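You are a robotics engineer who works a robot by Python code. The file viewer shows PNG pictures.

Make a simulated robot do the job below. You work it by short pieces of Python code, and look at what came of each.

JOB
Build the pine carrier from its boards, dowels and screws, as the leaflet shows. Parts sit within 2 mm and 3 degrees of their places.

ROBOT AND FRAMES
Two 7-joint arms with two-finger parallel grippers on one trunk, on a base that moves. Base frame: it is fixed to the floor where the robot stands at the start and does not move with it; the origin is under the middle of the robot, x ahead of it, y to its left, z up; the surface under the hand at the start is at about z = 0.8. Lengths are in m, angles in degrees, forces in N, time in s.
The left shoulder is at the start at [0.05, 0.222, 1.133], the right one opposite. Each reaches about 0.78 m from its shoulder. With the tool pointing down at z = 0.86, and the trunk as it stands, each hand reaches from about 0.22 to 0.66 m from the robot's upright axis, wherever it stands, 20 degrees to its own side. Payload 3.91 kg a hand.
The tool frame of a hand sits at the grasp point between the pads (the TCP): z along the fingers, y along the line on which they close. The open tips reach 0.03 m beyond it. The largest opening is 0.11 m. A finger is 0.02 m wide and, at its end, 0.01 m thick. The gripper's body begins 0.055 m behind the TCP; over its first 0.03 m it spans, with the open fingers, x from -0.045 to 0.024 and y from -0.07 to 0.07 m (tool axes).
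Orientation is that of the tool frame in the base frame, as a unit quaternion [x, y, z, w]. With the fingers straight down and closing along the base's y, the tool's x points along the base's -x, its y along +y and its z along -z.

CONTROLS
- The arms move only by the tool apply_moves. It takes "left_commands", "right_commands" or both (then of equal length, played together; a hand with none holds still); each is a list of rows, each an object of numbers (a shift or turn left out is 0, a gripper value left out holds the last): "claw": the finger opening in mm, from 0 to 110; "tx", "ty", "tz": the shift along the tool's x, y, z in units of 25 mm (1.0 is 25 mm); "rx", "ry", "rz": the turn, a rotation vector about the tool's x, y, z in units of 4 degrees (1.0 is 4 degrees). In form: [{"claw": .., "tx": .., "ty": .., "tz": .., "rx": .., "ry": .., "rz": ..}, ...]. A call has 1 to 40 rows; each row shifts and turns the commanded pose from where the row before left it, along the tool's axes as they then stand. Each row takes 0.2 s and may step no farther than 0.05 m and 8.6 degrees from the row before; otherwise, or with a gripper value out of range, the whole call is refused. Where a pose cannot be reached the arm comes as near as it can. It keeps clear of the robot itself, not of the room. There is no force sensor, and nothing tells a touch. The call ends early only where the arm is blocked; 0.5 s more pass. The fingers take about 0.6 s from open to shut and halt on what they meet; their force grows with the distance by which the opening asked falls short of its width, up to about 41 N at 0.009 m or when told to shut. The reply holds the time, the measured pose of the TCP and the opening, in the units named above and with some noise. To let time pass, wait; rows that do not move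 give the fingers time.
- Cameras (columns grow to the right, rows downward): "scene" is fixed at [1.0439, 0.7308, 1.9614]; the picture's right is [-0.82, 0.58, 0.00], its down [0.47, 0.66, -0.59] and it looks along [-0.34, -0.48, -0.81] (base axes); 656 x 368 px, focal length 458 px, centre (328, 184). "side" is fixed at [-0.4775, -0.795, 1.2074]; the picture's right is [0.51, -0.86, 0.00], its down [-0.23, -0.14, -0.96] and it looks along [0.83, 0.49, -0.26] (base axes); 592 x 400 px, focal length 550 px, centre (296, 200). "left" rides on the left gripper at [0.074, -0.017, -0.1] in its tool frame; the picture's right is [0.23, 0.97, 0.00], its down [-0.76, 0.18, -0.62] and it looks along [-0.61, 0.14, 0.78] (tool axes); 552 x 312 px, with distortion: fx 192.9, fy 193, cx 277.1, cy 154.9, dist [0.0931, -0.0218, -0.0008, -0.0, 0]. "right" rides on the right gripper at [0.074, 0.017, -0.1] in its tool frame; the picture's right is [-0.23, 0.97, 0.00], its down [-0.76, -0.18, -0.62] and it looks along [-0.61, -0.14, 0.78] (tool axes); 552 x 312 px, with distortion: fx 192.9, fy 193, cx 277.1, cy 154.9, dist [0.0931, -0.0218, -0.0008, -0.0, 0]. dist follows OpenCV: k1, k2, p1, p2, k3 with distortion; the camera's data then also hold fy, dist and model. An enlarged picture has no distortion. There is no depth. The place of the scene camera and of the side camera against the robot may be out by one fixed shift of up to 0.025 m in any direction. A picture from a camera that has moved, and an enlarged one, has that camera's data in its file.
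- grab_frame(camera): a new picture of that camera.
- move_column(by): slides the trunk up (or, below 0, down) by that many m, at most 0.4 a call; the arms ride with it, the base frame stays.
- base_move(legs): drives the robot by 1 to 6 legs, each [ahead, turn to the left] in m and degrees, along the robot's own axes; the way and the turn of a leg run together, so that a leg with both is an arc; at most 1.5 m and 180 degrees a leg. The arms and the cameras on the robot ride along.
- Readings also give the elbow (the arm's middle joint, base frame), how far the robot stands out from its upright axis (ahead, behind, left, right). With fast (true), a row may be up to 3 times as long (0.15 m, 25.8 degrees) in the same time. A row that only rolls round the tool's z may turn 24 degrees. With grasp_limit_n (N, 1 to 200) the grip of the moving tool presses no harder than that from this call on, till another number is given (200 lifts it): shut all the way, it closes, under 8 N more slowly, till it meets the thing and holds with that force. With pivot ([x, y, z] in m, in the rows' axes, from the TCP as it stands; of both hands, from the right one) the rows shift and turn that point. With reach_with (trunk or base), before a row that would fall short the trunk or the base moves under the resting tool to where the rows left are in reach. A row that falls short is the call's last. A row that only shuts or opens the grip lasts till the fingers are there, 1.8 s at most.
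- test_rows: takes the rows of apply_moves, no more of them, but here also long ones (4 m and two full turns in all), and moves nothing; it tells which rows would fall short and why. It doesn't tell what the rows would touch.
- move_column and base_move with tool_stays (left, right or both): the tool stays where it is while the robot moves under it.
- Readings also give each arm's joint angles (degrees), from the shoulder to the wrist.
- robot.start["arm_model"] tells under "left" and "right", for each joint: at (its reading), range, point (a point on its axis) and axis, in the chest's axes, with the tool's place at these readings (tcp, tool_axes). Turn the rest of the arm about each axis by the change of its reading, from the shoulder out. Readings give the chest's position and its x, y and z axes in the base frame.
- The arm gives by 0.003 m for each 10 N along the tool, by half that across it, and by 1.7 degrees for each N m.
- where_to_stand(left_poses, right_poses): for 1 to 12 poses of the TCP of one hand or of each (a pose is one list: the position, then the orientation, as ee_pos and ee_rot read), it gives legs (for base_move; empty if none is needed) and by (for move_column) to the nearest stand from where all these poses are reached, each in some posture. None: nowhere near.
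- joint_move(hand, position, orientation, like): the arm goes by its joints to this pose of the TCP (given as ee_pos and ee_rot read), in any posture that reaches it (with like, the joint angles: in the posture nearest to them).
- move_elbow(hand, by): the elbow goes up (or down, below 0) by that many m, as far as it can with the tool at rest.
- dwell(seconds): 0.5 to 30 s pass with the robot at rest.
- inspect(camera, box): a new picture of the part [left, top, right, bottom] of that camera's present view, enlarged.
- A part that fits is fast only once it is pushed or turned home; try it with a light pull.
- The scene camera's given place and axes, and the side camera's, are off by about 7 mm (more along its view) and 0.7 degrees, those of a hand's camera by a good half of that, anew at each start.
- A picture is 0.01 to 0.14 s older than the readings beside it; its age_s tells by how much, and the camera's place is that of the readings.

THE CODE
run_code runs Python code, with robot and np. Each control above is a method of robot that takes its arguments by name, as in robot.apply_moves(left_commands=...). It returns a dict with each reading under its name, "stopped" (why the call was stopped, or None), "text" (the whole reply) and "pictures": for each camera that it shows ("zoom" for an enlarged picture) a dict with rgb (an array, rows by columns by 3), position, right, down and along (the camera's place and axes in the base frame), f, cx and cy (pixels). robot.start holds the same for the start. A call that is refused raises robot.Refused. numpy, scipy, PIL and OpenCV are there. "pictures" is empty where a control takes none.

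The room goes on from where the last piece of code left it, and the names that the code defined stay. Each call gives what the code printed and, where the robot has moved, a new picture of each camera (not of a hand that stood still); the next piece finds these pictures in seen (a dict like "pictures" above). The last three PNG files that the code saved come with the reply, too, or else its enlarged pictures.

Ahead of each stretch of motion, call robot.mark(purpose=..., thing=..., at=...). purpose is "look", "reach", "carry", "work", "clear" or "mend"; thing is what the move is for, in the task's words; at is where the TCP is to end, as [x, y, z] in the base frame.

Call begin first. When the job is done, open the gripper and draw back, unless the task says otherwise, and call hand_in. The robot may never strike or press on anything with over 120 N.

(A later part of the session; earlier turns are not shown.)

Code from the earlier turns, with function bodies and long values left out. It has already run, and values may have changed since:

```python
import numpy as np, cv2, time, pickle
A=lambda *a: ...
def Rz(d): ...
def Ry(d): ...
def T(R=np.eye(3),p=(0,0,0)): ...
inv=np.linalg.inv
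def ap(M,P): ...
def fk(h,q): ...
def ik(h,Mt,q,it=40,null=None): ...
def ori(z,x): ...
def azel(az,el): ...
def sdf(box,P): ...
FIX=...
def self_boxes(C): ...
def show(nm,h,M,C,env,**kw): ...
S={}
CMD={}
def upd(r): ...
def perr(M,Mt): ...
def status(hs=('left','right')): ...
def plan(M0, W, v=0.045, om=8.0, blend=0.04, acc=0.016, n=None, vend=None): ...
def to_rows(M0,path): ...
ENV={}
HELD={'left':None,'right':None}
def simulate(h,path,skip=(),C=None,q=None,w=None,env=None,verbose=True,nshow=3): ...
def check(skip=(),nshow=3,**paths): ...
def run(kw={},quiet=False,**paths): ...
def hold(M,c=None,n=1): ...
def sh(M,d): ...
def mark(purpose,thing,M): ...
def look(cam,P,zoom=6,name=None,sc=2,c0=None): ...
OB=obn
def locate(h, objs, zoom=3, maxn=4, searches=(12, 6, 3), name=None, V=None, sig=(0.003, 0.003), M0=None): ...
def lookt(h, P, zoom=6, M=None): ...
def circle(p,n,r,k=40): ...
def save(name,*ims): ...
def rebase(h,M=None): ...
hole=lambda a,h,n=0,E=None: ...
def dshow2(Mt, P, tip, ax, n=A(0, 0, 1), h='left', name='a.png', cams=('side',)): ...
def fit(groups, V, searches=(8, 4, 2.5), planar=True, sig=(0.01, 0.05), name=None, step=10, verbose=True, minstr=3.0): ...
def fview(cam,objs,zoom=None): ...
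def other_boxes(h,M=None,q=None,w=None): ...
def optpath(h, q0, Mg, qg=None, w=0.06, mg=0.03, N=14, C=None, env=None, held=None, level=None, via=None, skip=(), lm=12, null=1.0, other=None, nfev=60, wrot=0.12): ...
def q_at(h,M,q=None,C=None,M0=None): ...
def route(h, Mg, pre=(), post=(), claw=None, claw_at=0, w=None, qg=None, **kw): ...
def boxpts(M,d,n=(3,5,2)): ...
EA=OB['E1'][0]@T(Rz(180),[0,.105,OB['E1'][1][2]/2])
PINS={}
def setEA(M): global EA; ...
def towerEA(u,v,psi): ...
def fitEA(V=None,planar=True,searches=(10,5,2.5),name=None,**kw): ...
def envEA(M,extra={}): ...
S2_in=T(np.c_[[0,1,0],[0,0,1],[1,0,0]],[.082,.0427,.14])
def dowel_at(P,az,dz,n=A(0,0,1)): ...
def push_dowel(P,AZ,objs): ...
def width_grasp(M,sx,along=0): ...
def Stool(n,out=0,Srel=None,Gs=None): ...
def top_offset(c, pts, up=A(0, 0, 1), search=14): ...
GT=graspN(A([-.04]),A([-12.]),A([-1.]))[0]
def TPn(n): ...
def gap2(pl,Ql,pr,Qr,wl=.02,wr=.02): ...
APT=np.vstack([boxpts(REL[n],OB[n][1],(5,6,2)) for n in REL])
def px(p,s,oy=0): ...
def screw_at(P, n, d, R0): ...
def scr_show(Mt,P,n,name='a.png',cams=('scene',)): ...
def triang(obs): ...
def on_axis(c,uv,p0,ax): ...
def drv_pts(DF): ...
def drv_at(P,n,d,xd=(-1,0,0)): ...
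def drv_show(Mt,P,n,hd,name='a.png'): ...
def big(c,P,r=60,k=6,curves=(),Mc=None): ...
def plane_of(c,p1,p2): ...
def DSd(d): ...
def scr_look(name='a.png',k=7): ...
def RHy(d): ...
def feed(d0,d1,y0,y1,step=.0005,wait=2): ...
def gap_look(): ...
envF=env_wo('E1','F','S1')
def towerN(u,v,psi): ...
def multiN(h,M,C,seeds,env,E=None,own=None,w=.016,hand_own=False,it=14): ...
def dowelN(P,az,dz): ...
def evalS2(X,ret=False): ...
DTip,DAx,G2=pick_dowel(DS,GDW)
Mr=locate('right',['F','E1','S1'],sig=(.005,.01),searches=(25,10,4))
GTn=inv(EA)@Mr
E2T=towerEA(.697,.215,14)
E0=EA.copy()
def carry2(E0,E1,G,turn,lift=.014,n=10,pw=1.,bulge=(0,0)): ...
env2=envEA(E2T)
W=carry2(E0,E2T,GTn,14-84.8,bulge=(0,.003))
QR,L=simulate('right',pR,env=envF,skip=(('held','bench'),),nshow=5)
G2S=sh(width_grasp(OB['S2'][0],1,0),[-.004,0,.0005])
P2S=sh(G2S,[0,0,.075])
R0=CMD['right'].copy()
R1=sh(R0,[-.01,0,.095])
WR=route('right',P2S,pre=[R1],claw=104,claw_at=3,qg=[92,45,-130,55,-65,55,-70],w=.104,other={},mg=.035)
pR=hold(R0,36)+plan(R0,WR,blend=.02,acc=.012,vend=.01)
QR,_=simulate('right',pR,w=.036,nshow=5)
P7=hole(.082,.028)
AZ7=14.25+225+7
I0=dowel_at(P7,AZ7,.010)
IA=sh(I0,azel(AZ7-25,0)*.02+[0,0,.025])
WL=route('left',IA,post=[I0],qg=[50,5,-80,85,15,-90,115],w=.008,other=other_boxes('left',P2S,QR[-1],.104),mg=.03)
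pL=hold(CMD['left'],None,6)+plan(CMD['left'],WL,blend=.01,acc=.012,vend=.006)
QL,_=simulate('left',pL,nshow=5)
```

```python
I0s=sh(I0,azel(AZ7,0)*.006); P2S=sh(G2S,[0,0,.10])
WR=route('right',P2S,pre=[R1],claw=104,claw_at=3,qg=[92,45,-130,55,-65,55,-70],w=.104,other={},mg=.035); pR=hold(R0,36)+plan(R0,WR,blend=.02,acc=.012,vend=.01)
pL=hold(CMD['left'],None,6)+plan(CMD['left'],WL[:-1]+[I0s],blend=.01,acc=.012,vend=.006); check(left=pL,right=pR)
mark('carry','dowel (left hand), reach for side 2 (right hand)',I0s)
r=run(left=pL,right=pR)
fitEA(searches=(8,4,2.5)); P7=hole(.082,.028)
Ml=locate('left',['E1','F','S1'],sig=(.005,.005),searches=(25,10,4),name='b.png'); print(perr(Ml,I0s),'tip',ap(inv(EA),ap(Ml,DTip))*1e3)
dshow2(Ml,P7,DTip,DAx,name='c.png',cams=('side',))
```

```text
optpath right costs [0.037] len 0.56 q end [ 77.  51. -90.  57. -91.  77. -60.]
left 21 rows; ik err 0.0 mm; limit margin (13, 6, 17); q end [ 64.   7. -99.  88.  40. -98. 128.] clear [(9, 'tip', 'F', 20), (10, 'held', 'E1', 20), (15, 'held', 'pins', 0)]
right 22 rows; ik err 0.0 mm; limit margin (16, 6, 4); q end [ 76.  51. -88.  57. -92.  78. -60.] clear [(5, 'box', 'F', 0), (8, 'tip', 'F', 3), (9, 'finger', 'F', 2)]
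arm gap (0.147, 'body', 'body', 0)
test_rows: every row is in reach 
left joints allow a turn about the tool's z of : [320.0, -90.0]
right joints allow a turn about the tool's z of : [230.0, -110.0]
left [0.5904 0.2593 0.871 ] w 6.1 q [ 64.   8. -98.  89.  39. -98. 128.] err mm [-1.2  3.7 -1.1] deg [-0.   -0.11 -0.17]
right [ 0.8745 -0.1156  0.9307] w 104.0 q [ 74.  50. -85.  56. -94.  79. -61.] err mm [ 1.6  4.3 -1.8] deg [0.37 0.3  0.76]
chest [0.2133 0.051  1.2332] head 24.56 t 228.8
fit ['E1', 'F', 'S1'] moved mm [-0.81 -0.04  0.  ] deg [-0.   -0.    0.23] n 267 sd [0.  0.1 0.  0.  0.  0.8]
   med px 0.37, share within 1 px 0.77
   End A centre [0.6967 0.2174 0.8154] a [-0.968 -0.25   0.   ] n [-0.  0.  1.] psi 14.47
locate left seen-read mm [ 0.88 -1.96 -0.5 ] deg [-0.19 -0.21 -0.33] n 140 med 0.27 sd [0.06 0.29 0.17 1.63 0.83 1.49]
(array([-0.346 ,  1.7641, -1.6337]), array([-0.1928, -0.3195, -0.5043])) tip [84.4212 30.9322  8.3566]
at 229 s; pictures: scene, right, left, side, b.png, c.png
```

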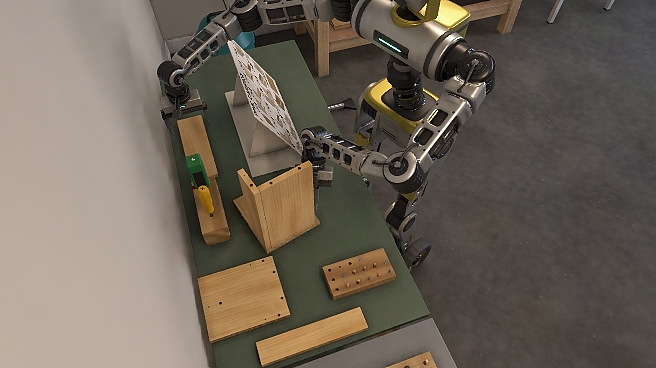

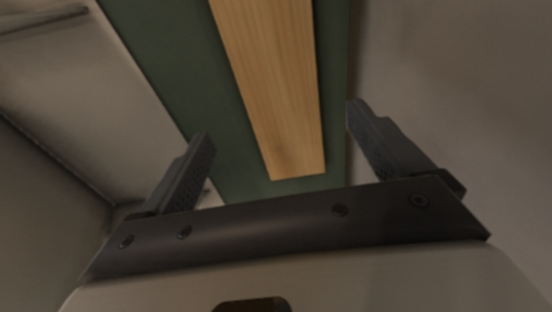

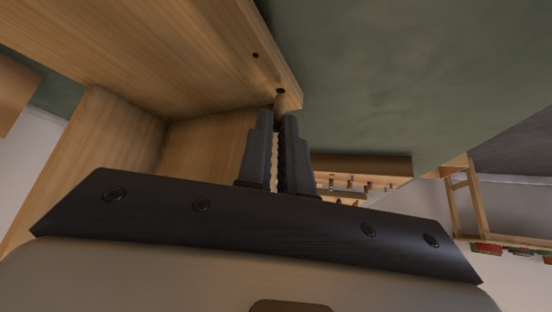

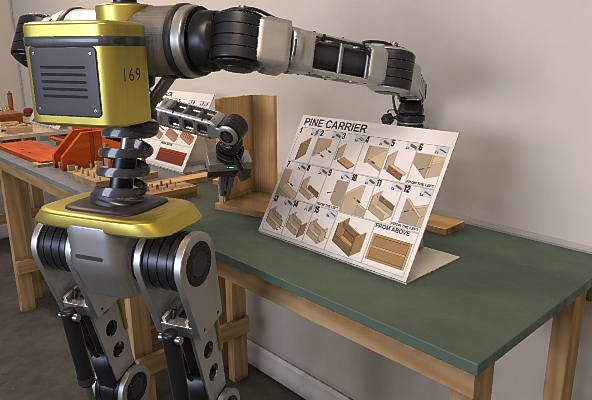

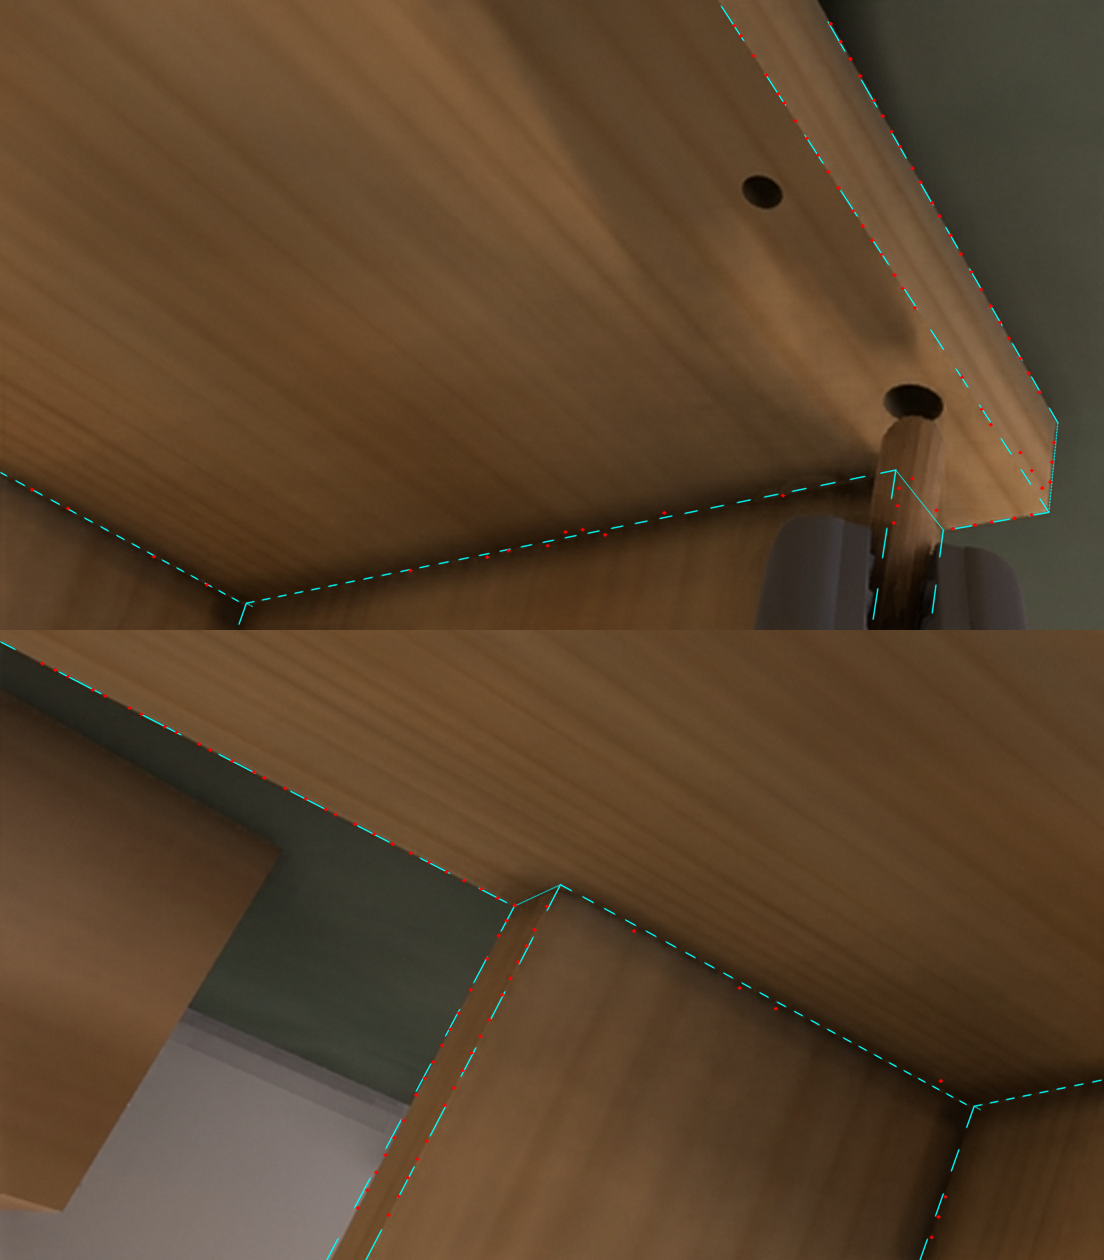

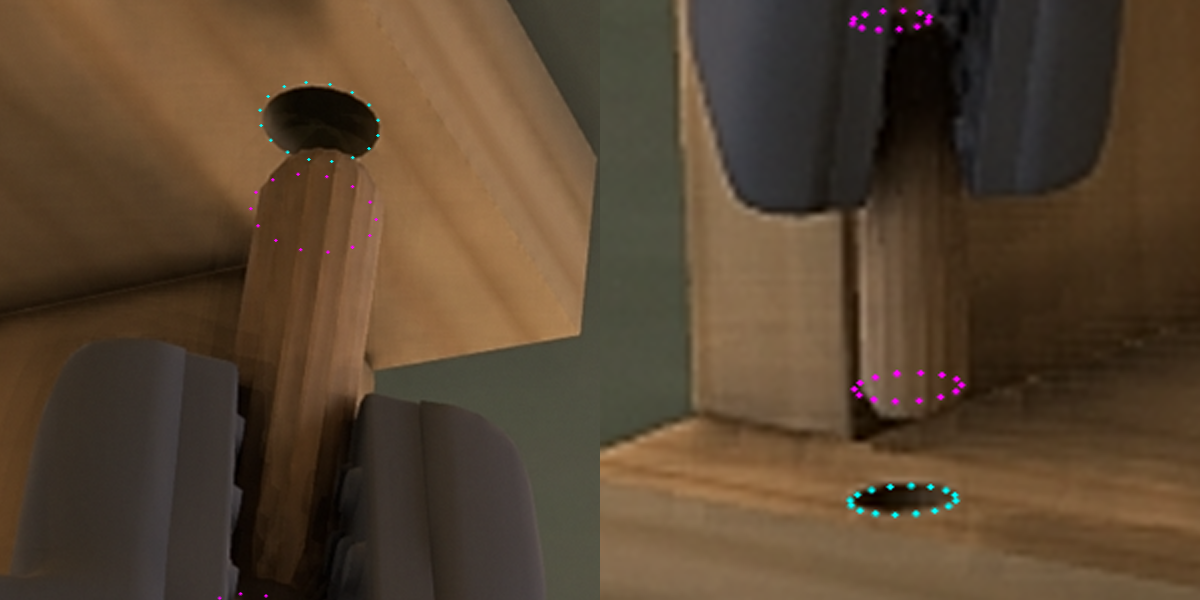

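```python
rebase('left'); P7c=P7-azel(320,0)*.0003
Mt=push_dowel(P7c,AZ7,['E1','F','S1'])
```

```text
left joints allow a turn about the tool's z of : [320.0, -90.0]
left [0.5924 0.2632 0.8524] w 6.1 q [ 62.   7. -99.  85.  37. -96. 127.] err mm [-1.4  0.6  7.8] deg [ 0.79 -0.03  0.57]
chest [0.2111 0.0519 1.2329] head 24.56 t 230.7
locate left seen-read mm [ 1.33 -2.35  0.42] deg [ 0.63 -0.07 -0.12] n 109 med 0.41 sd [0.07 0.32 0.11 1.78 0.61 1.81]
true-cmd (array([-0.0789, -1.7607,  8.1849]), array([ 1.4171, -0.1029,  0.4537])) tip [81.1631 26.7155 -9.022 ]
at 231 s; pictures: scene, left, side, a.png
```

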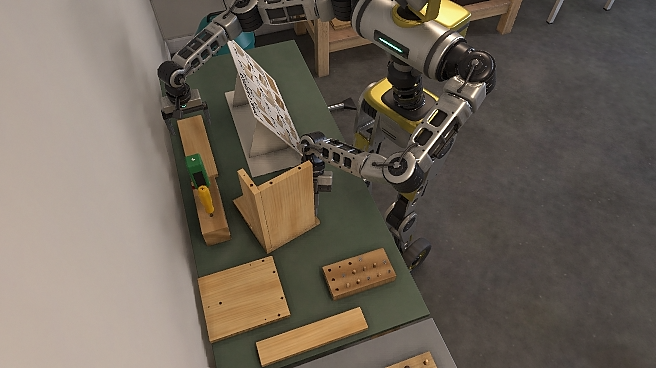

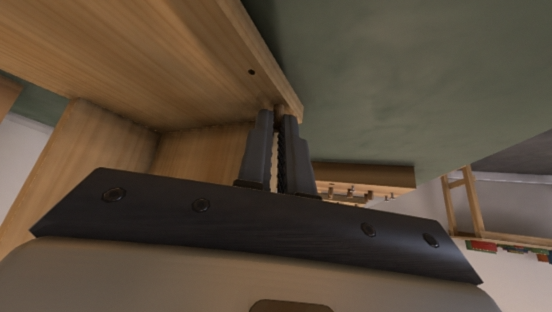

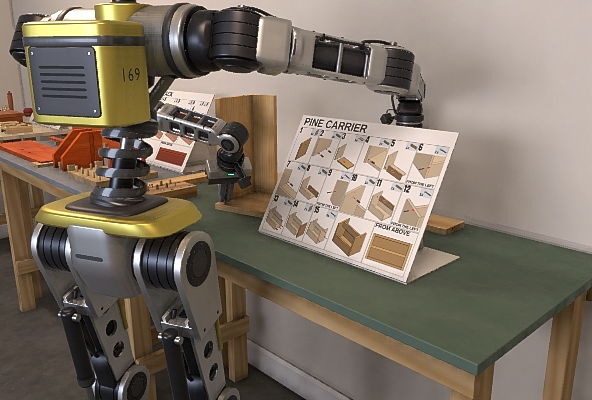

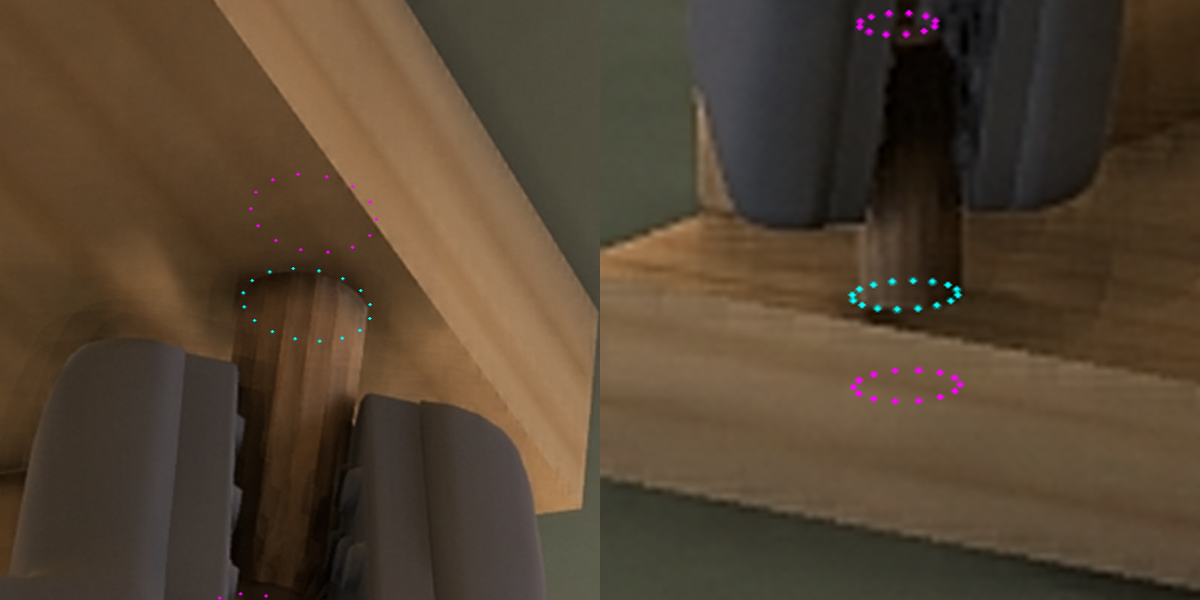

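```python
q=S['rightq'].copy(); Mt_=inv(S['C'])@fk('right',q)[0]@np.eye(4); Mt_=fk('right',q)[0]; z0=ap(S['C'],fk('right',q)[1][3])[2]
for it in range(12): q[2]=np.radians(-138); q,e=ik('right',Mt_,q)
by=ap(S['C'],fk('right',q)[1][3])[2]-z0; print(np.degrees(q).round(),by)
mark('reach','side 2',G2S)
r=upd(robot.move_elbow(hand='right',by=float(by))); print(r['text'][-200:]); status()
S['rightpic']=robot.grab_frame(camera='right')['pictures']['right']
Mr=locate('right',['S2'],sig=(.004,.005),searches=(25,10,4),name='c.png'); print(perr(Mr,P2S))
```

```text
[  99.   43. -138.   56.  -58.   61.  -66.] 0.07318154779960295
ing: [0.223, -0.0131, 8.8]
stands out: [0.601, 0.293, 0.296, 0.49]
chest position: [0.2174, -0.0077, 1.2334]
chest axes: [[0.9884, 0.1521, 0.0014], [-0.1521, 0.9884, -0.0001], [-0.0014, -0.0001, 1.0]]
left [0.5925 0.2632 0.8519] w 6.1 q [ 62.   7. -99.  85.  37. -96. 127.] err mm [-1.3  0.6  7.3] deg [ 0.66 -0.    0.46]
right [ 0.8734 -0.1155  0.9311] w 104.0 q [  97.   44. -135.   56.  -60.   62.  -65.] err mm [ 0.5  4.4 -1.4] deg [-0.12  0.23  0.85]
chest [0.2113 0.0518 1.2334] head 24.56 t 232.4
locate right seen-read mm [0.98 0.01 1.79] deg [-0.07 -0.01 -0.04] n 120 med 0.03 sd [0.62 4.   0.15 2.51 4.94 0.59]
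(array([1.4841, 4.4068, 0.3751]), array([-0.1827,  0.2193,  0.8055]))
at 232 s; pictures: scene, side, c.png
```

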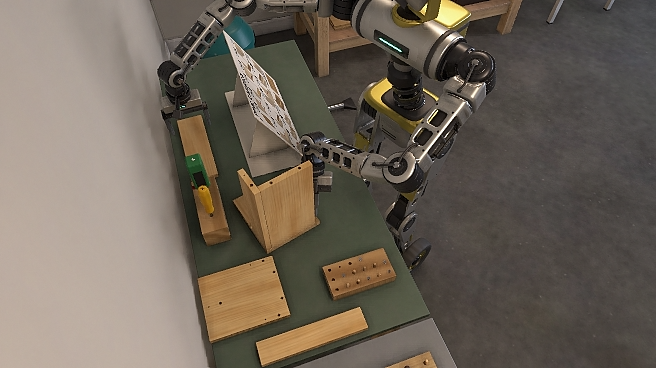

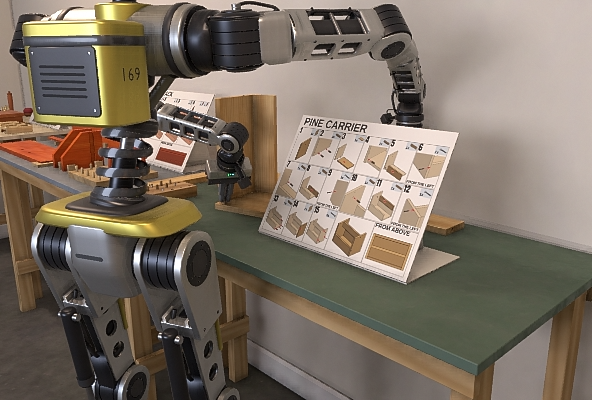

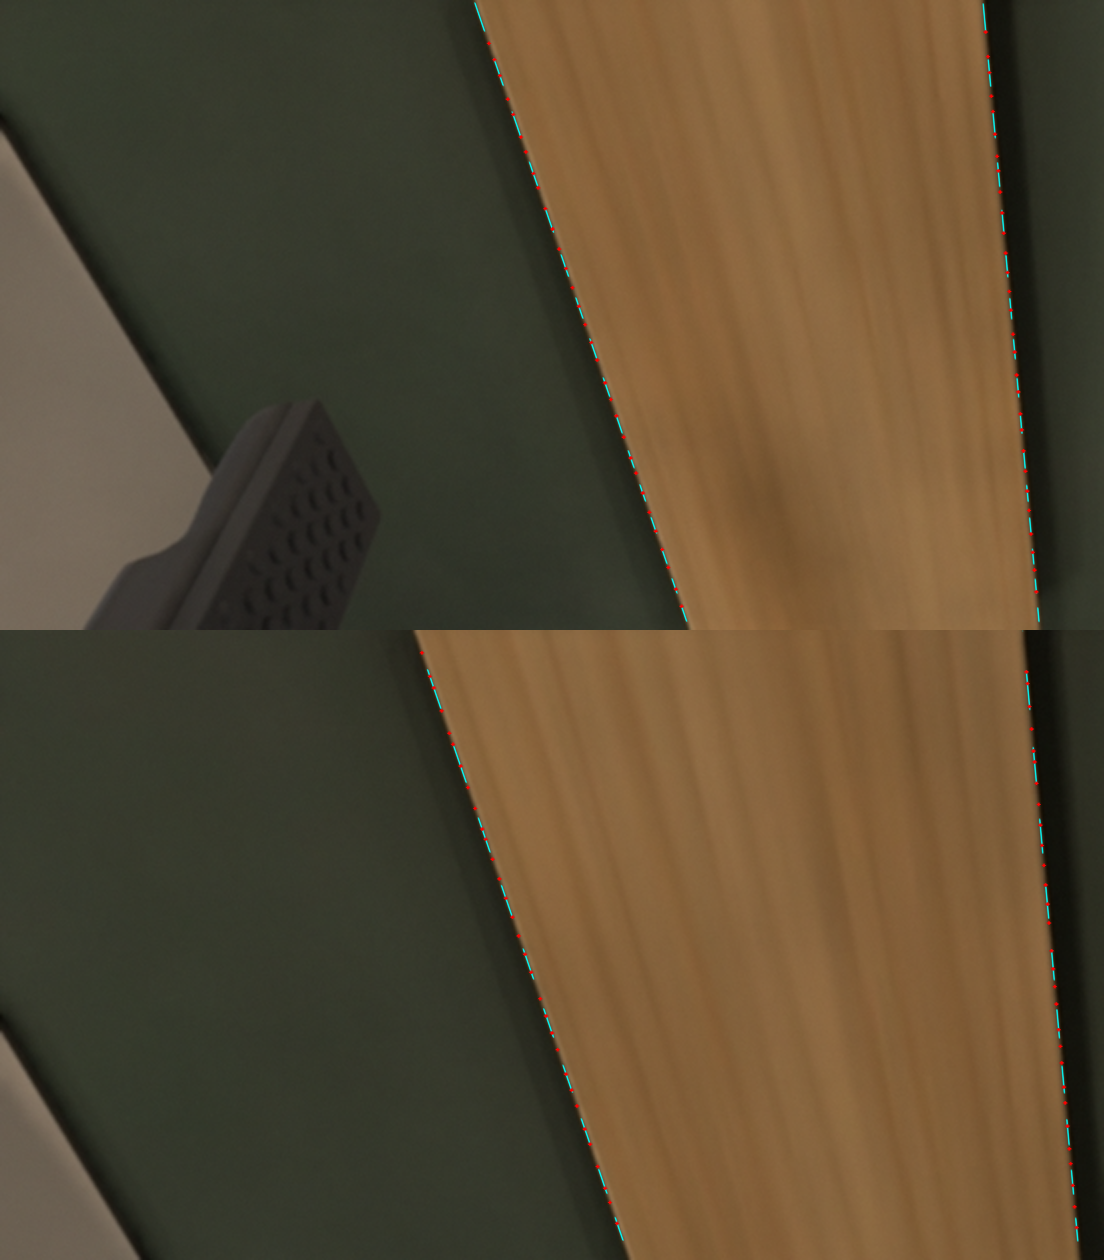

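```python
rebase('right',sh(Mr,[0,-.002,0])); HELD['left']=None
L0=CMD['left'].copy(); L1=sh(L0,[0,0,-.005]); L2=sh(dowel_at(P7c,AZ7,-.0115),[0,0,0]); L3=sh(L2,azel(AZ7,0)*.018+[0,0,.03])
PINS['d2']=(T(p=[.082,.028,.01]),A(.008,.008,.02)); setEA(EA)
LSB=T(ori([0,0,-1],azel(125,0)),P7+azel(125,0)*.18+[0,0,.155])
q3_=q_at('left',L3); Wl=optpath('left',q3_,LSB,[70,50,-85,110,80,-75,-10],w=.06,other={},mg=.03); Wl[6]=(Wl[6],110)
pL=plan(L0,[L1],acc=.003)+hold(L1)+plan(L1,[L2],acc=.005)+hold(L2,13)+hold(L2)+plan(L2,[L3]+Wl,blend=.012,acc=.012)
pR=plan(CMD['right'],[G2S],acc=.008,v=.025,vend=.005)+hold(G2S,0)
QL,L=simulate('left',pL[8:],w=.013,nshow=5); print([np.degrees(q).round() for q in QL[::3]]); check(left=pL,right=pR,skip=(('tip','S2'),('tip','d2'),('tip','E1'),('finger','d2')))
mark('work','dowel (left hand), grip side 2 (right hand)',L1)
r=run(left=pL,right=pR)
Ml=locate('left',['E1','F','S1','B'],sig=(.005,.005),searches=(25,10,4)); 
zs=look('side',P7+[0,0,.01],6); o=top_offset(zs,np.array([P7+[0,0,.02]+azel(320,0)*k for k in np.linspace(-.002,.002,5)])); print(o)
z=lookt('left',P7,5,Ml); z2=look('side',[.7,-.15,1.08],4)
save('c.png',np.hstack([big(zs,P7+[0,0,.01],52,6,[circle(P7+[0,0,.019],[0,0,1],.003,12),circle(P7,[0,0,1],.004,12)])[0],cv2.resize(z['rgb'],None,fx=2,fy=2)[:624]]),cv2.resize(z2['rgb'],None,fx=1.5,fy=1.5))
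```

```text
optpath left costs [0.017] len 0.23 q end [ 83.  53. -96. 110.  82. -81. -21.]
left 20 rows; ik err 0.0 mm; limit margin (14, 6, 1); q end [ 85.  53. -98. 110.  83. -80. -21.] clear [(1, 'tip', 'd2', 0), (10, 'tip', 'F', 0), (14, 'tip', 'E1', 0), (23, 'box', 'F', 7), (30, 'tip', 'bench', 0)]
[array([ 62.,   7., -99.,  86.,  38., -97., 128.]), array([ 66.,  15., -97., 101.,  43., -97., 118.]), array([ 70.,  29., -97., 111.,  52., -86.,  94.]), array([ 74.,  37., -97., 110.,  65., -79.,  63.]), array([ 79.,  41., -97., 107.,  75., -78.,  32.]), array([ 82.,  47., -98., 108.,  80., -79.,   3.]), array([ 84.,  52., -98., 110.,  83., -80., -19.])]
left 28 rows; ik err 0.0 mm; limit margin (14, 6, 9); q end [ 85.  53. -98. 110.  83. -80. -21.] clear [(2, 'tip', 'F', 0), (9, 'tip', 'bench', 1), (13, 'finger', 'E1', 1)]
right 9 rows; ik err 0.0 mm; limit margin (13, 3, 1); q end [  80.   37. -131.   39.  -55.   55.  -72.] clear [(2, 'tip', 'bench', 7), (11, 'finger', 'S2', 8), (17, 'fore', 'sheet', 7)]
arm gap (0.248, 'wrist', 'upper', 9)
test_rows: every row is in reach 
left joints allow a turn about the tool's z of : [150.0, -190.0]
right joints allow a turn about the tool's z of : [240.0, -100.0]
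left [0.4949 0.4179 0.9732] w 109.7 q [ 84.  53. -96. 111.  82. -81. -20.] err mm [ 0.1 -1.   2.8] deg [0.22 0.29 0.51]
right [ 0.8743 -0.1174  0.8327] w 84.8 q [  76.   38. -120.   38.  -64.   58.  -71.] err mm [1.4 2.5 0.2] deg [ 0.39  0.14 -0.14]
chest [0.2135 0.0519 1.2352] head 24.56 t 239.0
locate left seen-read mm [ 1.49 -3.24 -2.58] deg [ 0.41 -0.01 -0.01] n 117 med 0.06 sd [0.65 0.21 0.28 1.38 3.04 0.74]
[-0.0017]
at 239 s; pictures: scene, right, left, side, c.png
```

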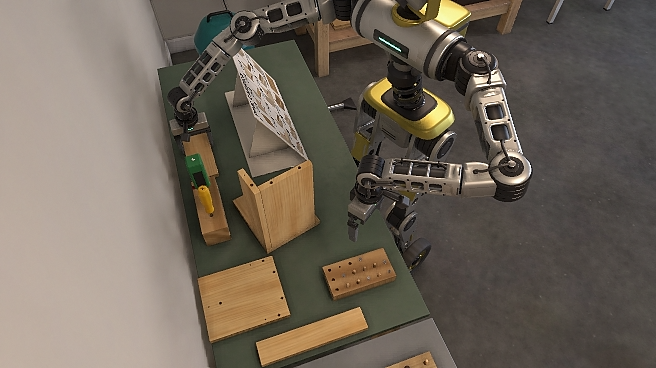

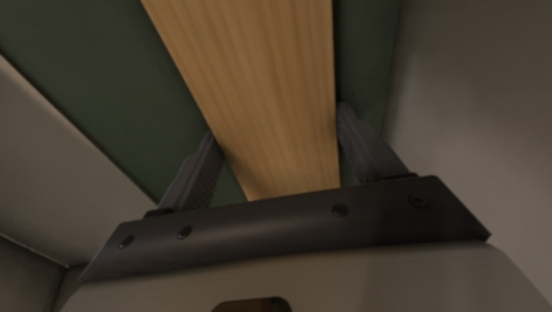

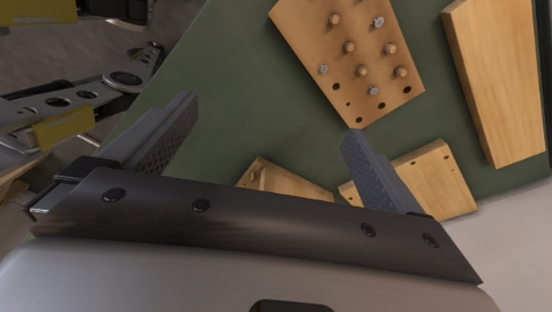

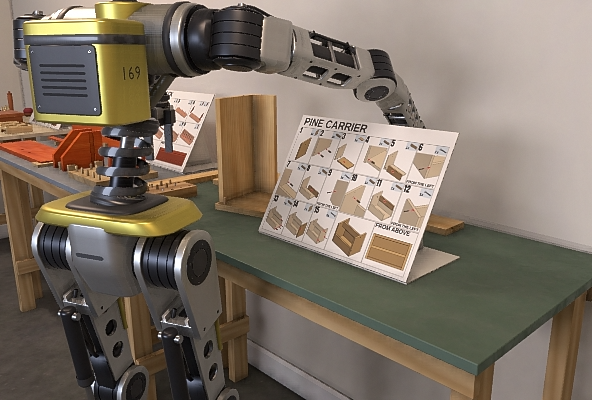

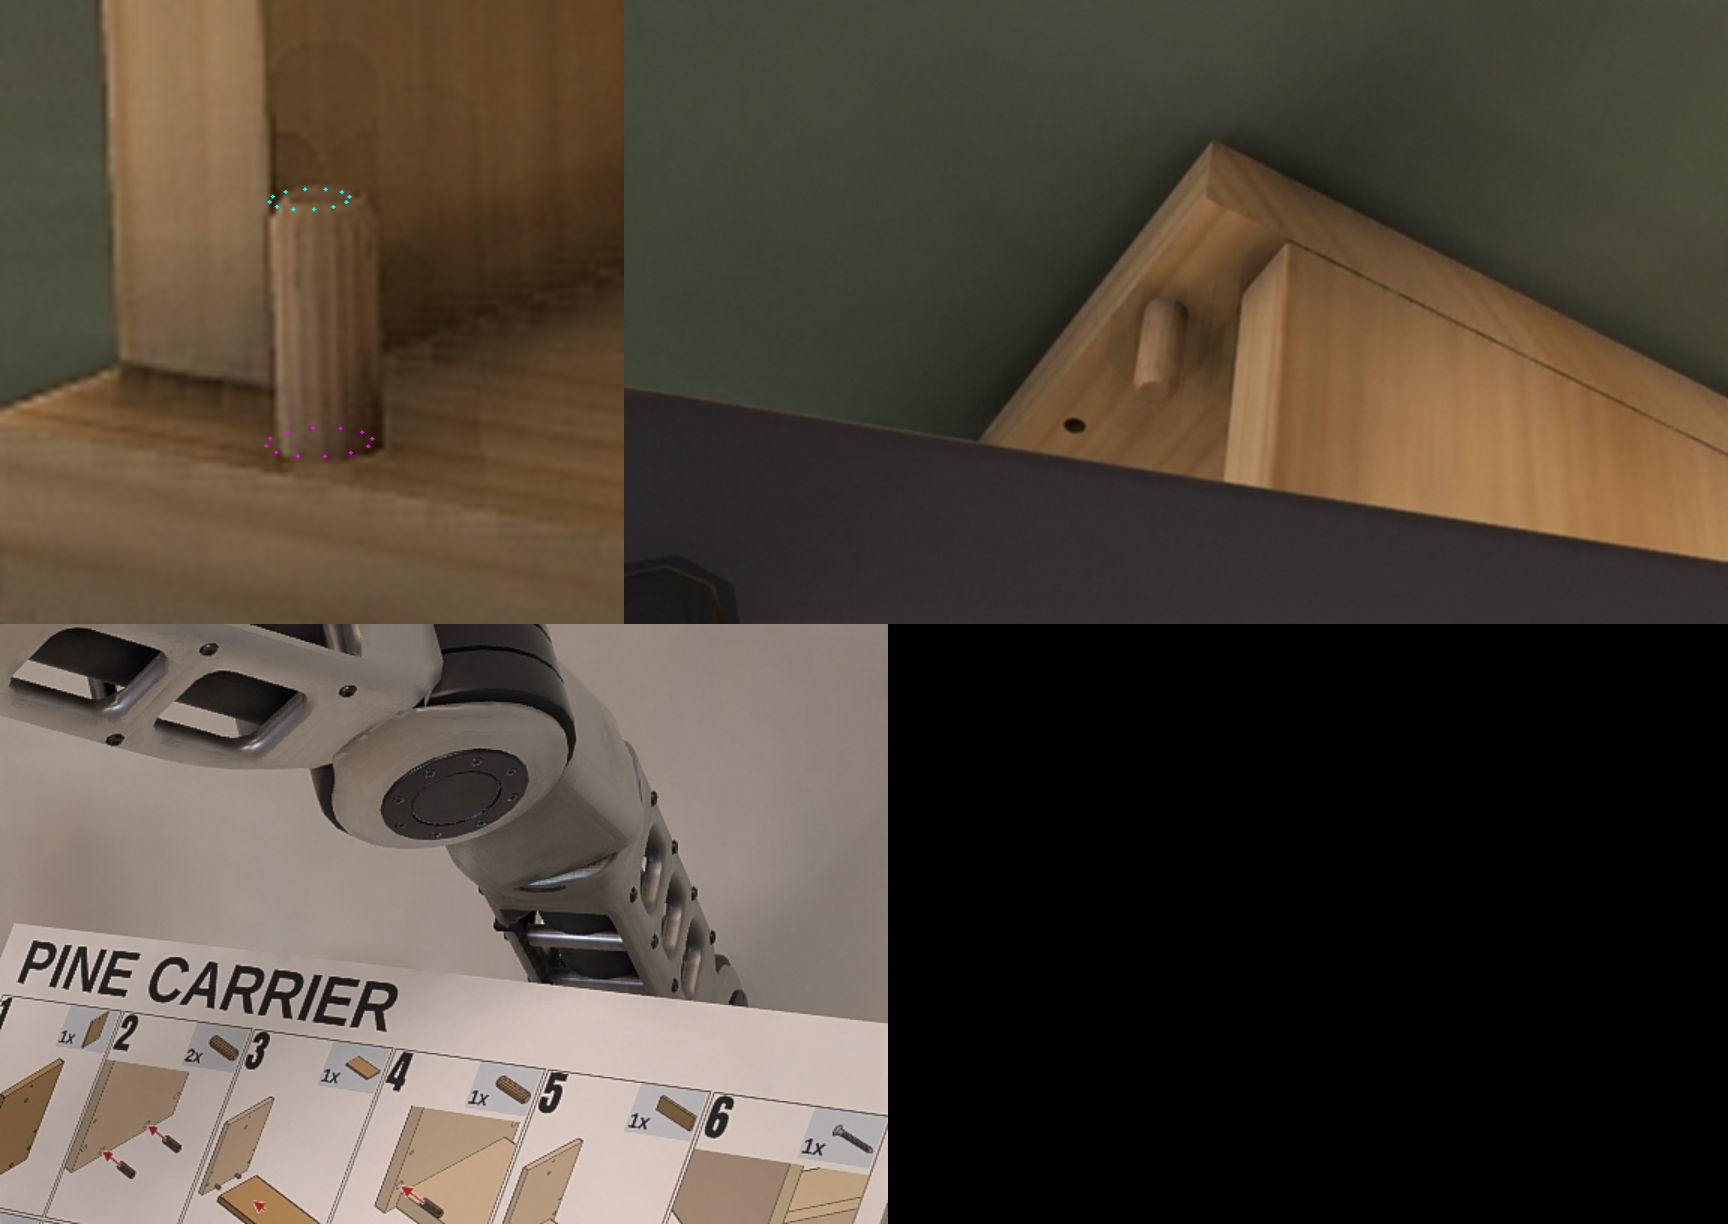

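```python
fitEA(searches=(8,4,2.5))
Mr=CMD['right'].copy(); GS2=inv(Mr)@OB['S2'][0]; GS2[1,3]=0; print(GS2.round(4))
GS2=T(np.round(GS2[:3,:3]),GS2[:3,3])
HELD['right']=boxpts(GS2,OB['S2'][1],(2,7,2)); ENV.pop('S2')
SI=Stool(.028,.005,S2_in,GS2); SA_=Stool(.045,.05,S2_in,GS2)
R1=sh(Mr,[-.005,0,.07])
for kw in (dict(),):
    WR=route('right',SA_,pre=[R1],post=[SI],qg=[15,1,-68,95,-74,-80,-99],w=.085,mg=.035,N=18,**kw)
    pR=plan(Mr,WR,blend=.015,acc=.008,vend=.006,om=7); QR,L=simulate('right',pR,nshow=7); print([np.degrees(q).round() for q in QR[::3]]); print([m[:3,3].round(2) for m,_ in pR[::3]])
    print(gap2([(S['left'],None)],[S['leftq']],pR,QR,wl=.11,wr=.085), min(sdf(b,ap(m,HELD['right'])).min() for m,_ in pR for b in self_boxes(S['C']).values()))
save('c.png',np.zeros((10,10,3),np.uint8))
```

```text
fit ['E1', 'F', 'S1'] moved mm [-0.49 -0.99  0.  ] deg [-0.   -0.    0.46] n 351 sd [0.  0.1 0.  0.  0.  0.6]
   med px 0.36, share within 1 px 0.80
   End A centre [0.6966 0.2163 0.8154] a [-0.966 -0.258  0.   ] n [-0.  0.  1.] psi 14.94
[[-0.      1.     -0.     -0.0001]
 [ 1.     -0.     -0.      0.    ]
 [-0.     -0.     -1.      0.0249]
 [ 0.      0.      0.      1.    ]]
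optpath right costs [0.616] len 0.76 q end [  14.    2.  -78.  103.  -75.  -91. -104.]
right 65 rows; ik err 0.0 mm; limit margin (12, 3, 23); q end [ 20.   3. -76.  98. -70. -88. -99.] clear [(-2, 'held', 'S1', 25), (0, 'finger', 'gusset', 13), (6, 'held', 'F', 64), (8, 'held', 'bench', 0), (16, 'held', 'gusset', 27), (17, 'body', 'driver', 21), (18, 'body', 'gusset', 19)]
[array([  78.,   40., -121.,   43.,  -66.,   58.,  -68.]), array([  89.,   46., -123.,   55.,  -70.,   63.,  -64.]), array([  85.,   39., -124.,   48.,  -69.,   73.,  -80.]), array([  81.,   35., -115.,   36.,  -59.,   78.,  -98.]), array([  85.,   46., -108.,   62.,  -53.,   68.,  -94.]), array([  85.,   51., -104.,   77.,  -48.,   55.,  -86.]), array([  87.,   51., -111.,   80.,  -52.,   47.,  -64.]), array([  98.,   38., -127.,   85.,  -74.,   38.,  -30.]), array([ 103.,   24., -133.,   83.,  -80.,   45.,  -21.]), array([ 103.,   23., -126.,   80.,  -68.,   60.,  -47.]), array([ 104.,   20., -122.,   75.,  -61.,   76.,  -66.]), array([ 105.,   14., -119.,   70.,  -58.,   91.,  -83.]), array([ 105.,   27., -114.,   87.,  -55.,   73.,  -75.]), array([ 102.,   39., -111.,  102.,  -56.,   53.,  -69.]), array([  95.,   49., -109.,  113.,  -56.,   33.,  -67.]), array([  81.,   56., -104.,  121.,  -52.,   13.,  -72.]), array([ 50.,  57., -82., 124., -48.,  -1., -82.]), array([ 35.,  50., -77., 126., -50., -23., -83.]), array([ 27.,  36., -79., 126., -51., -52., -92.]), array([  20.,   18.,  -79.,  118.,  -61.,  -76., -101.]), array([  17.,    4.,  -80.,  106.,  -72.,  -90., -104.]), array([  19.,    3.,  -76.,   98.,  -70.,  -88., -100.])]
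[array([ 0.87, -0.12,  0.84]), array([ 0.87, -0.12,  0.9 ]), array([ 0.84, -0.11,  0.89]), array([ 0.85, -0.06,  0.9 ]), array([0.81, 0.01, 0.95]), array([0.77, 0.07, 0.98]), array([0.78, 0.06, 0.95]), array([0.78, 0.11, 0.94]), array([0.76, 0.14, 0.94]), array([0.74, 0.14, 0.97]), array([0.71, 0.15, 1.01]), array([0.69, 0.15, 1.04]), array([0.65, 0.16, 1.05]), array([0.62, 0.17, 1.05]), array([0.6 , 0.18, 1.05]), array([0.58, 0.18, 1.05]), array([0.57, 0.18, 1.04]), array([0.57, 0.2 , 1.03]), array([0.56, 0.21, 1.01]), array([0.55, 0.23, 1.01]), array([0.53, 0.24, 1.  ]), array([0.57, 0.25, 0.99])]
(0.066, 'body', 'body', 61) 0.21494969146949455
at 239 s; pictures: c.png
```

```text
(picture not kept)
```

```python
W1=T(Rz(-8)@Mr[:3,:3],[.862,-.12,1.135]); W2=T(Rz(-40)@Mr[:3,:3],[.67,-.05,1.14])
WR=route('right',SA_,pre=[sh(Mr,[0,0,.03]),W1,W2],post=[SI],qg=[15,1,-68,95,-74,-80,-99],w=.085,mg=.035,N=14)
pR=plan(Mr,WR,blend=.04,acc=.008,vend=.006,om=7); QR,L=simulate('right',pR,nshow=7); print([np.degrees(q).round() for q in QR[::3]]); print([m[:3,3].round(2) for m,_ in pR[::3]])
print(gap2([(S['left'],None)],[S['leftq']],pR,QR,wl=.11,wr=.085), min(sdf(b,ap(m,HELD['right'])).min() for m,_ in pR for b in self_boxes(S['C']).values()))
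print(min(sdf(FIX['sheet'],ap(m,boxpts(GS2,OB['S2'][1],(8,20,2)))).min() for m,_ in pR)); print(robot.test_rows(right_commands=to_rows(Mr,pR)[:40])['text'])
save('c.png',np.zeros((10,10,3),np.uint8))
```

```text
optpath right costs [0.054] len 0.46 q end [  15.    2.  -78.  103.  -75.  -91. -104.]
right 44 rows; ik err 0.0 mm; limit margin (23, 4, 28); q end [ 20.   3. -76.  98. -69. -88. -99.] clear [(6, 'held', 'F', 43), (8, 'held', 'bench', 0), (19, 'fore', 'sheet', 0), (26, 'held', 'd2', 43), (28, 'held', 'E1', 43), (29, 'body', 'sheet', 27), (30, 'box', 'sheet', 25)]
[array([  78.,   40., -121.,   42.,  -66.,   58.,  -69.]), array([  90.,   47., -123.,   55.,  -70.,   63.,  -61.]), array([ 108.,   52., -124.,   65.,  -72.,   77.,  -53.]), array([ 124.,   57., -123.,   80.,  -72.,   89.,  -33.]), array([ 133.,   63., -124.,  111.,  -71.,   89.,   12.]), array([ 128.,   54., -118.,  104.,  -64.,   81.,    0.]), array([ 119.,   51., -111.,   98.,  -57.,   70.,  -17.]), array([ 108.,   54., -106.,  102.,  -51.,   52.,  -27.]), array([  93.,   58., -100.,  112.,  -48.,   27.,  -42.]), array([ 70.,  56., -92., 121., -54.,  -1., -57.]), array([ 40.,  47., -80., 120., -72., -24., -63.]), array([ 30.,  34., -83., 120., -63., -51., -85.]), array([ 22.,  19., -82., 116., -65., -74., -98.]), array([  18.,    6.,  -80.,  107.,  -72.,  -89., -103.]), array([  19.,    3.,  -76.,   98.,  -70.,  -89., -100.])]
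[array([ 0.87, -0.12,  0.84]), array([ 0.87, -0.12,  0.91]), array([ 0.87, -0.12,  1.04]), array([ 0.82, -0.1 ,  1.14]), array([ 0.7 , -0.06,  1.14]), array([0.7 , 0.02, 1.16]), array([0.71, 0.08, 1.16]), array([0.69, 0.13, 1.14]), array([0.66, 0.17, 1.12]), array([0.62, 0.2 , 1.08]), array([0.59, 0.21, 1.04]), array([0.57, 0.22, 1.02]), array([0.55, 0.23, 1.01]), array([0.53, 0.24, 1.  ]), array([0.57, 0.25, 0.99])]
(0.068, 'body', 'body', 42) 0.2135731308101332
-0.0027114363525506434
every row is in reach
at 239 s; pictures: scene, side, c.png
```

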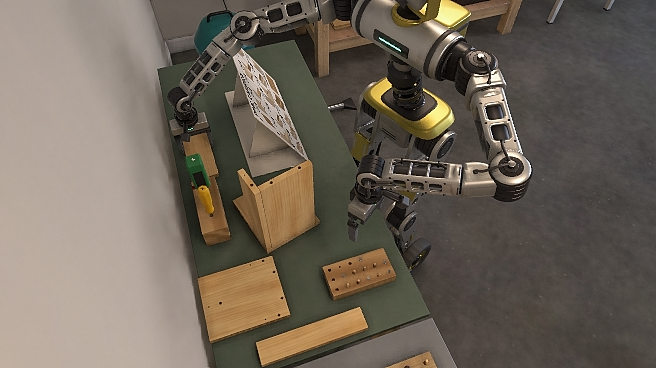

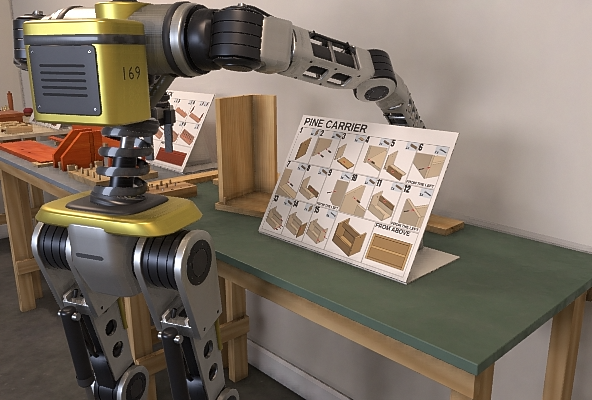

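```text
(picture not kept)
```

```python
HELD['right']=boxpts(GS2,OB['S2'][1],(4,12,1))+[0,0,0]; dense=boxpts(GS2,OB['S2'][1],(10,30,2))
def dense_clear(p,pts,skip=('bench',)):
    return sorted((round(float(min(sdf(b,ap(m,pts)).min() for m,_ in p))*1e3),k) for k,b in ENV.items() if k not in skip)[:5]
for w2,yw,pt in (([.60,.0,1.15],-55,0),([.60,.05,1.14],-65,15)):
    R2=Rz(yw)@Mr[:3,:3]@Ry(pt); W2=T(R2,w2)
    WR=route('right',SA_,pre=[sh(Mr,[0,0,.03]),W1,T(Rz(-30)@Mr[:3,:3],[.72,-.08,1.15]),W2],post=[SI],qg=[15,1,-68,95,-74,-80,-99],w=.085,mg=.04,N=12)
    pR=plan(Mr,WR,blend=.035,acc=.008,vend=.006,om=7); QR,L=simulate('right',pR,nshow=7); print([np.degrees(q).round() for q in QR[::3]]); print([m[:3,3].round(2) for m,_ in pR[::3]])
    print(gap2([(S['left'],None)],[S['leftq']],pR,QR,wl=.11,wr=.085), dense_clear(pR[:-3],dense)); print(robot.test_rows(right_commands=to_rows(Mr,pR)[:40])['text'])
    if pt==0: pR_a=pR
save('c.png',np.zeros((10,10,3),np.uint8))
```

```text
optpath right costs [0.042] len 0.30 q end [  26.    3.  -88.  103.  -65. -103. -100.]
right 44 rows; ik err 0.0 mm; limit margin (9, 6, 40); q end [  34.    5.  -90.   98.  -56. -101.  -92.] clear [(6, 'held', 'F', 43), (8, 'held', 'bench', 0), (8, 'held', 'd2', 43), (19, 'fore', 'sheet', 0), (28, 'held', 'E1', 43), (30, 'elbow', 'sheet', 34), (39, 'held', 'sheet', 18)]
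[array([  78.,   40., -121.,   42.,  -66.,   58.,  -69.]), array([  90.,   47., -123.,   56.,  -70.,   63.,  -61.]), array([ 108.,   52., -124.,   65.,  -72.,   78.,  -53.]), array([ 125.,   57., -123.,   81.,  -72.,   90.,  -33.]), array([ 135.,   64., -124.,  112.,  -70.,   90.,   12.]), array([ 136.,   57., -120.,  127.,  -64.,   80.,   49.]), array([ 129.,   64., -119.,  130.,  -66.,   63.,   37.]), array([ 118.,   70., -119.,  131.,  -65.,   43.,   20.]), array([  99.,   71., -116.,  132.,  -57.,   19.,   -7.]), array([ 64.,  65., -98., 132., -58.,  -7., -30.]), array([  54.,   54., -104.,  131.,  -62.,  -41.,  -46.]), array([  43.,   37., -103.,  127.,  -61.,  -69.,  -65.]), array([ 35.,  20., -98., 118., -59., -91., -83.]), array([  33.,    6.,  -94.,  107.,  -60., -105.,  -95.]), array([  34.,    5.,  -91.,   98.,  -57., -102.,  -93.])]
[array([ 0.87, -0.12,  0.84]), array([ 0.87, -0.12,  0.91]), array([ 0.87, -0.12,  1.04]), array([ 0.81, -0.11,  1.14]), array([ 0.69, -0.06,  1.15]), array([0.6 , 0.01, 1.15]), array([0.6 , 0.04, 1.13]), array([0.59, 0.07, 1.1 ]), array([0.58, 0.11, 1.08]), array([0.56, 0.15, 1.05]), array([0.55, 0.17, 1.02]), array([0.54, 0.19, 1.01]), array([0.53, 0.21, 1.  ]), array([0.53, 0.23, 1.  ]), array([0.57, 0.25, 0.99])]
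(0.068, 'body', 'body', 42) [(34, 'd2'), (39, 'sheet'), (40, 'F'), (46, 'E1'), (49, 'holder')]
every row is in reach
optpath right costs [0.041] len 0.27 q end [  27.    3.  -89.  103.  -65. -103. -100.]
right 46 rows; ik err 0.0 mm; limit margin (0, 2, 45); q end [ -19.  -23.  -38.   98. -113.  -41.  -98.] clear [(-73, 'fore', 'waist', 40), (-26, 'elbow', 'pelvis', 45), (-7, 'fore', 'pelvis', 35), (6, 'held', 'F', 45), (8, 'held', 'bench', 0), (8, 'held', 'd2', 45), (19, 'fore', 'sheet', 0)]
[array([  78.,   40., -121.,   42.,  -66.,   58.,  -69.]), array([  90.,   47., -123.,   56.,  -70.,   63.,  -61.]), array([ 108.,   52., -124.,   65.,  -72.,   78.,  -53.]), array([ 124.,   57., -123.,   80.,  -72.,   90.,  -33.]), array([ 134.,   64., -124.,  111.,  -72.,   89.,   10.]), array([ 136.,   57., -122.,  127.,  -75.,   77.,   51.]), array([ 132.,   52., -119.,  132.,  -80.,   62.,   68.]), array([ 122.,   59., -119.,  132.,  -84.,   44.,   53.]), array([ 109.,   64., -120.,  133.,  -88.,   21.,   36.]), array([  76.,   67., -102.,  133., -113.,    3.,   36.]), array([   9.,   54.,  -47.,  131., -141.,    1.,   27.]), array([ -18.,   25.,  -32.,  128., -160.,    3.,   10.]), array([ -33.,   -4.,  -29.,  123., -160.,   -1.,  -25.]), array([ -36.,  -20.,  -36.,  114., -127.,  -19.,  -82.]), array([ -25.,  -22.,  -42.,  103., -116.,  -41.,  -98.]), array([ -19.,  -23.,  -38.,   98., -113.,  -41.,  -98.])]
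[array([ 0.87, -0.12,  0.84]), array([ 0.87, -0.12,  0.91]), array([ 0.87, -0.12,  1.04]), array([ 0.81, -0.11,  1.14]), array([ 0.7 , -0.06,  1.15]), array([0.64, 0.01, 1.14]), array([0.6 , 0.07, 1.13]), array([0.6 , 0.1 , 1.11]), array([0.59, 0.13, 1.09]), array([0.57, 0.14, 1.07]), array([0.56, 0.15, 1.04]), array([0.54, 0.17, 1.01]), array([0.53, 0.19, 1.  ]), array([0.53, 0.22, 1.  ]), array([0.54, 0.24, 1.  ]), array([0.57, 0.25, 0.98])]
(0.068, 'body', 'body', 44) [(33, 'd2'), (39, 'F'), (45, 'sheet'), (46, 'E1'), (49, 'holder')]
right hand would fall short: row 36, 37, 38, 39, 40 (row 36: the arm would meet the robot's body; short by 0.008 m and 7.0 degrees; another posture of the arm reaches the last pose; with reach_with the robot looks for a place from which the rows are in reach)
at 239 s; pictures: scene, side, c.png
```

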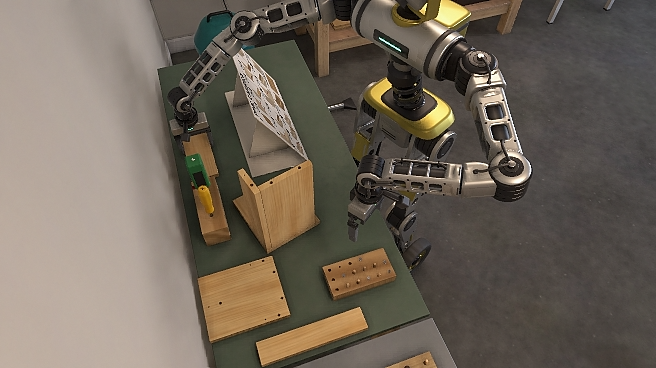

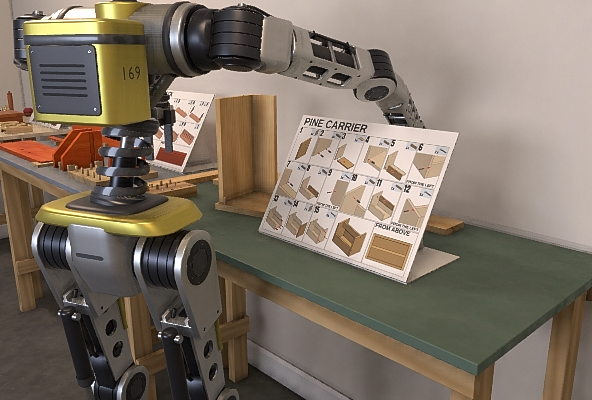

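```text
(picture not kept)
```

```python
SI=Stool(.031,.012,S2_in,GS2); W2=T(Rz(-55)@Mr[:3,:3],[.60,0,1.15])
WR=route('right',SA_,pre=[sh(Mr,[0,0,.03]),W1,T(Rz(-30)@Mr[:3,:3],[.72,-.08,1.15]),W2],post=[SI],qg=[15,1,-68,95,-74,-80,-99],w=.085,mg=.04,N=12)
pR=plan(Mr,WR,blend=.035,acc=.009,vend=.008,om=7.7); QR,L=simulate('right',pR,nshow=7); dc=dense_clear(pR[:-3],dense); t=robot.test_rows(right_commands=to_rows(Mr,pR)[:40])['text']; print(len(pR),dc,t)
assert len(pR)<=40 and 'every row' in t and dc[0][0]>20 and abs(np.degrees(QR[-1][5])+100)<15
mark('carry','side 2',SI)
r=run(right=pR)
```

```text
optpath right costs [0.042] len 0.30 q end [  26.    3.  -88.  103.  -65. -103. -100.]
right 40 rows; ik err 0.0 mm; limit margin (8, 6, 37); q end [  35.    5.  -92.   99.  -55. -103.  -92.] clear [(9, 'held', 'bench', 0), (11, 'held', 'd2', 39), (13, 'held', 'F', 39), (20, 'fore', 'sheet', 0), (29, 'elbow', 'sheet', 31), (31, 'held', 'E1', 39), (39, 'held', 'sheet', 17)]
40 [(39, 'sheet'), (45, 'd2'), (49, 'E1'), (49, 'holder'), (52, 'F')] every row is in reach
right joints allow a turn about the tool's z of : [130.0, -90.0]
right [0.5688 0.2494 0.9851] w 84.8 q [ 28.   4. -84.  99. -62. -96. -96.] err mm [ 3.2  2.9 -1.4] deg [0.11 0.2  0.06]
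chest [0.2126 0.0514 1.2334] head 24.56 t 247.4
at 247 s; pictures: scene, right, side
```

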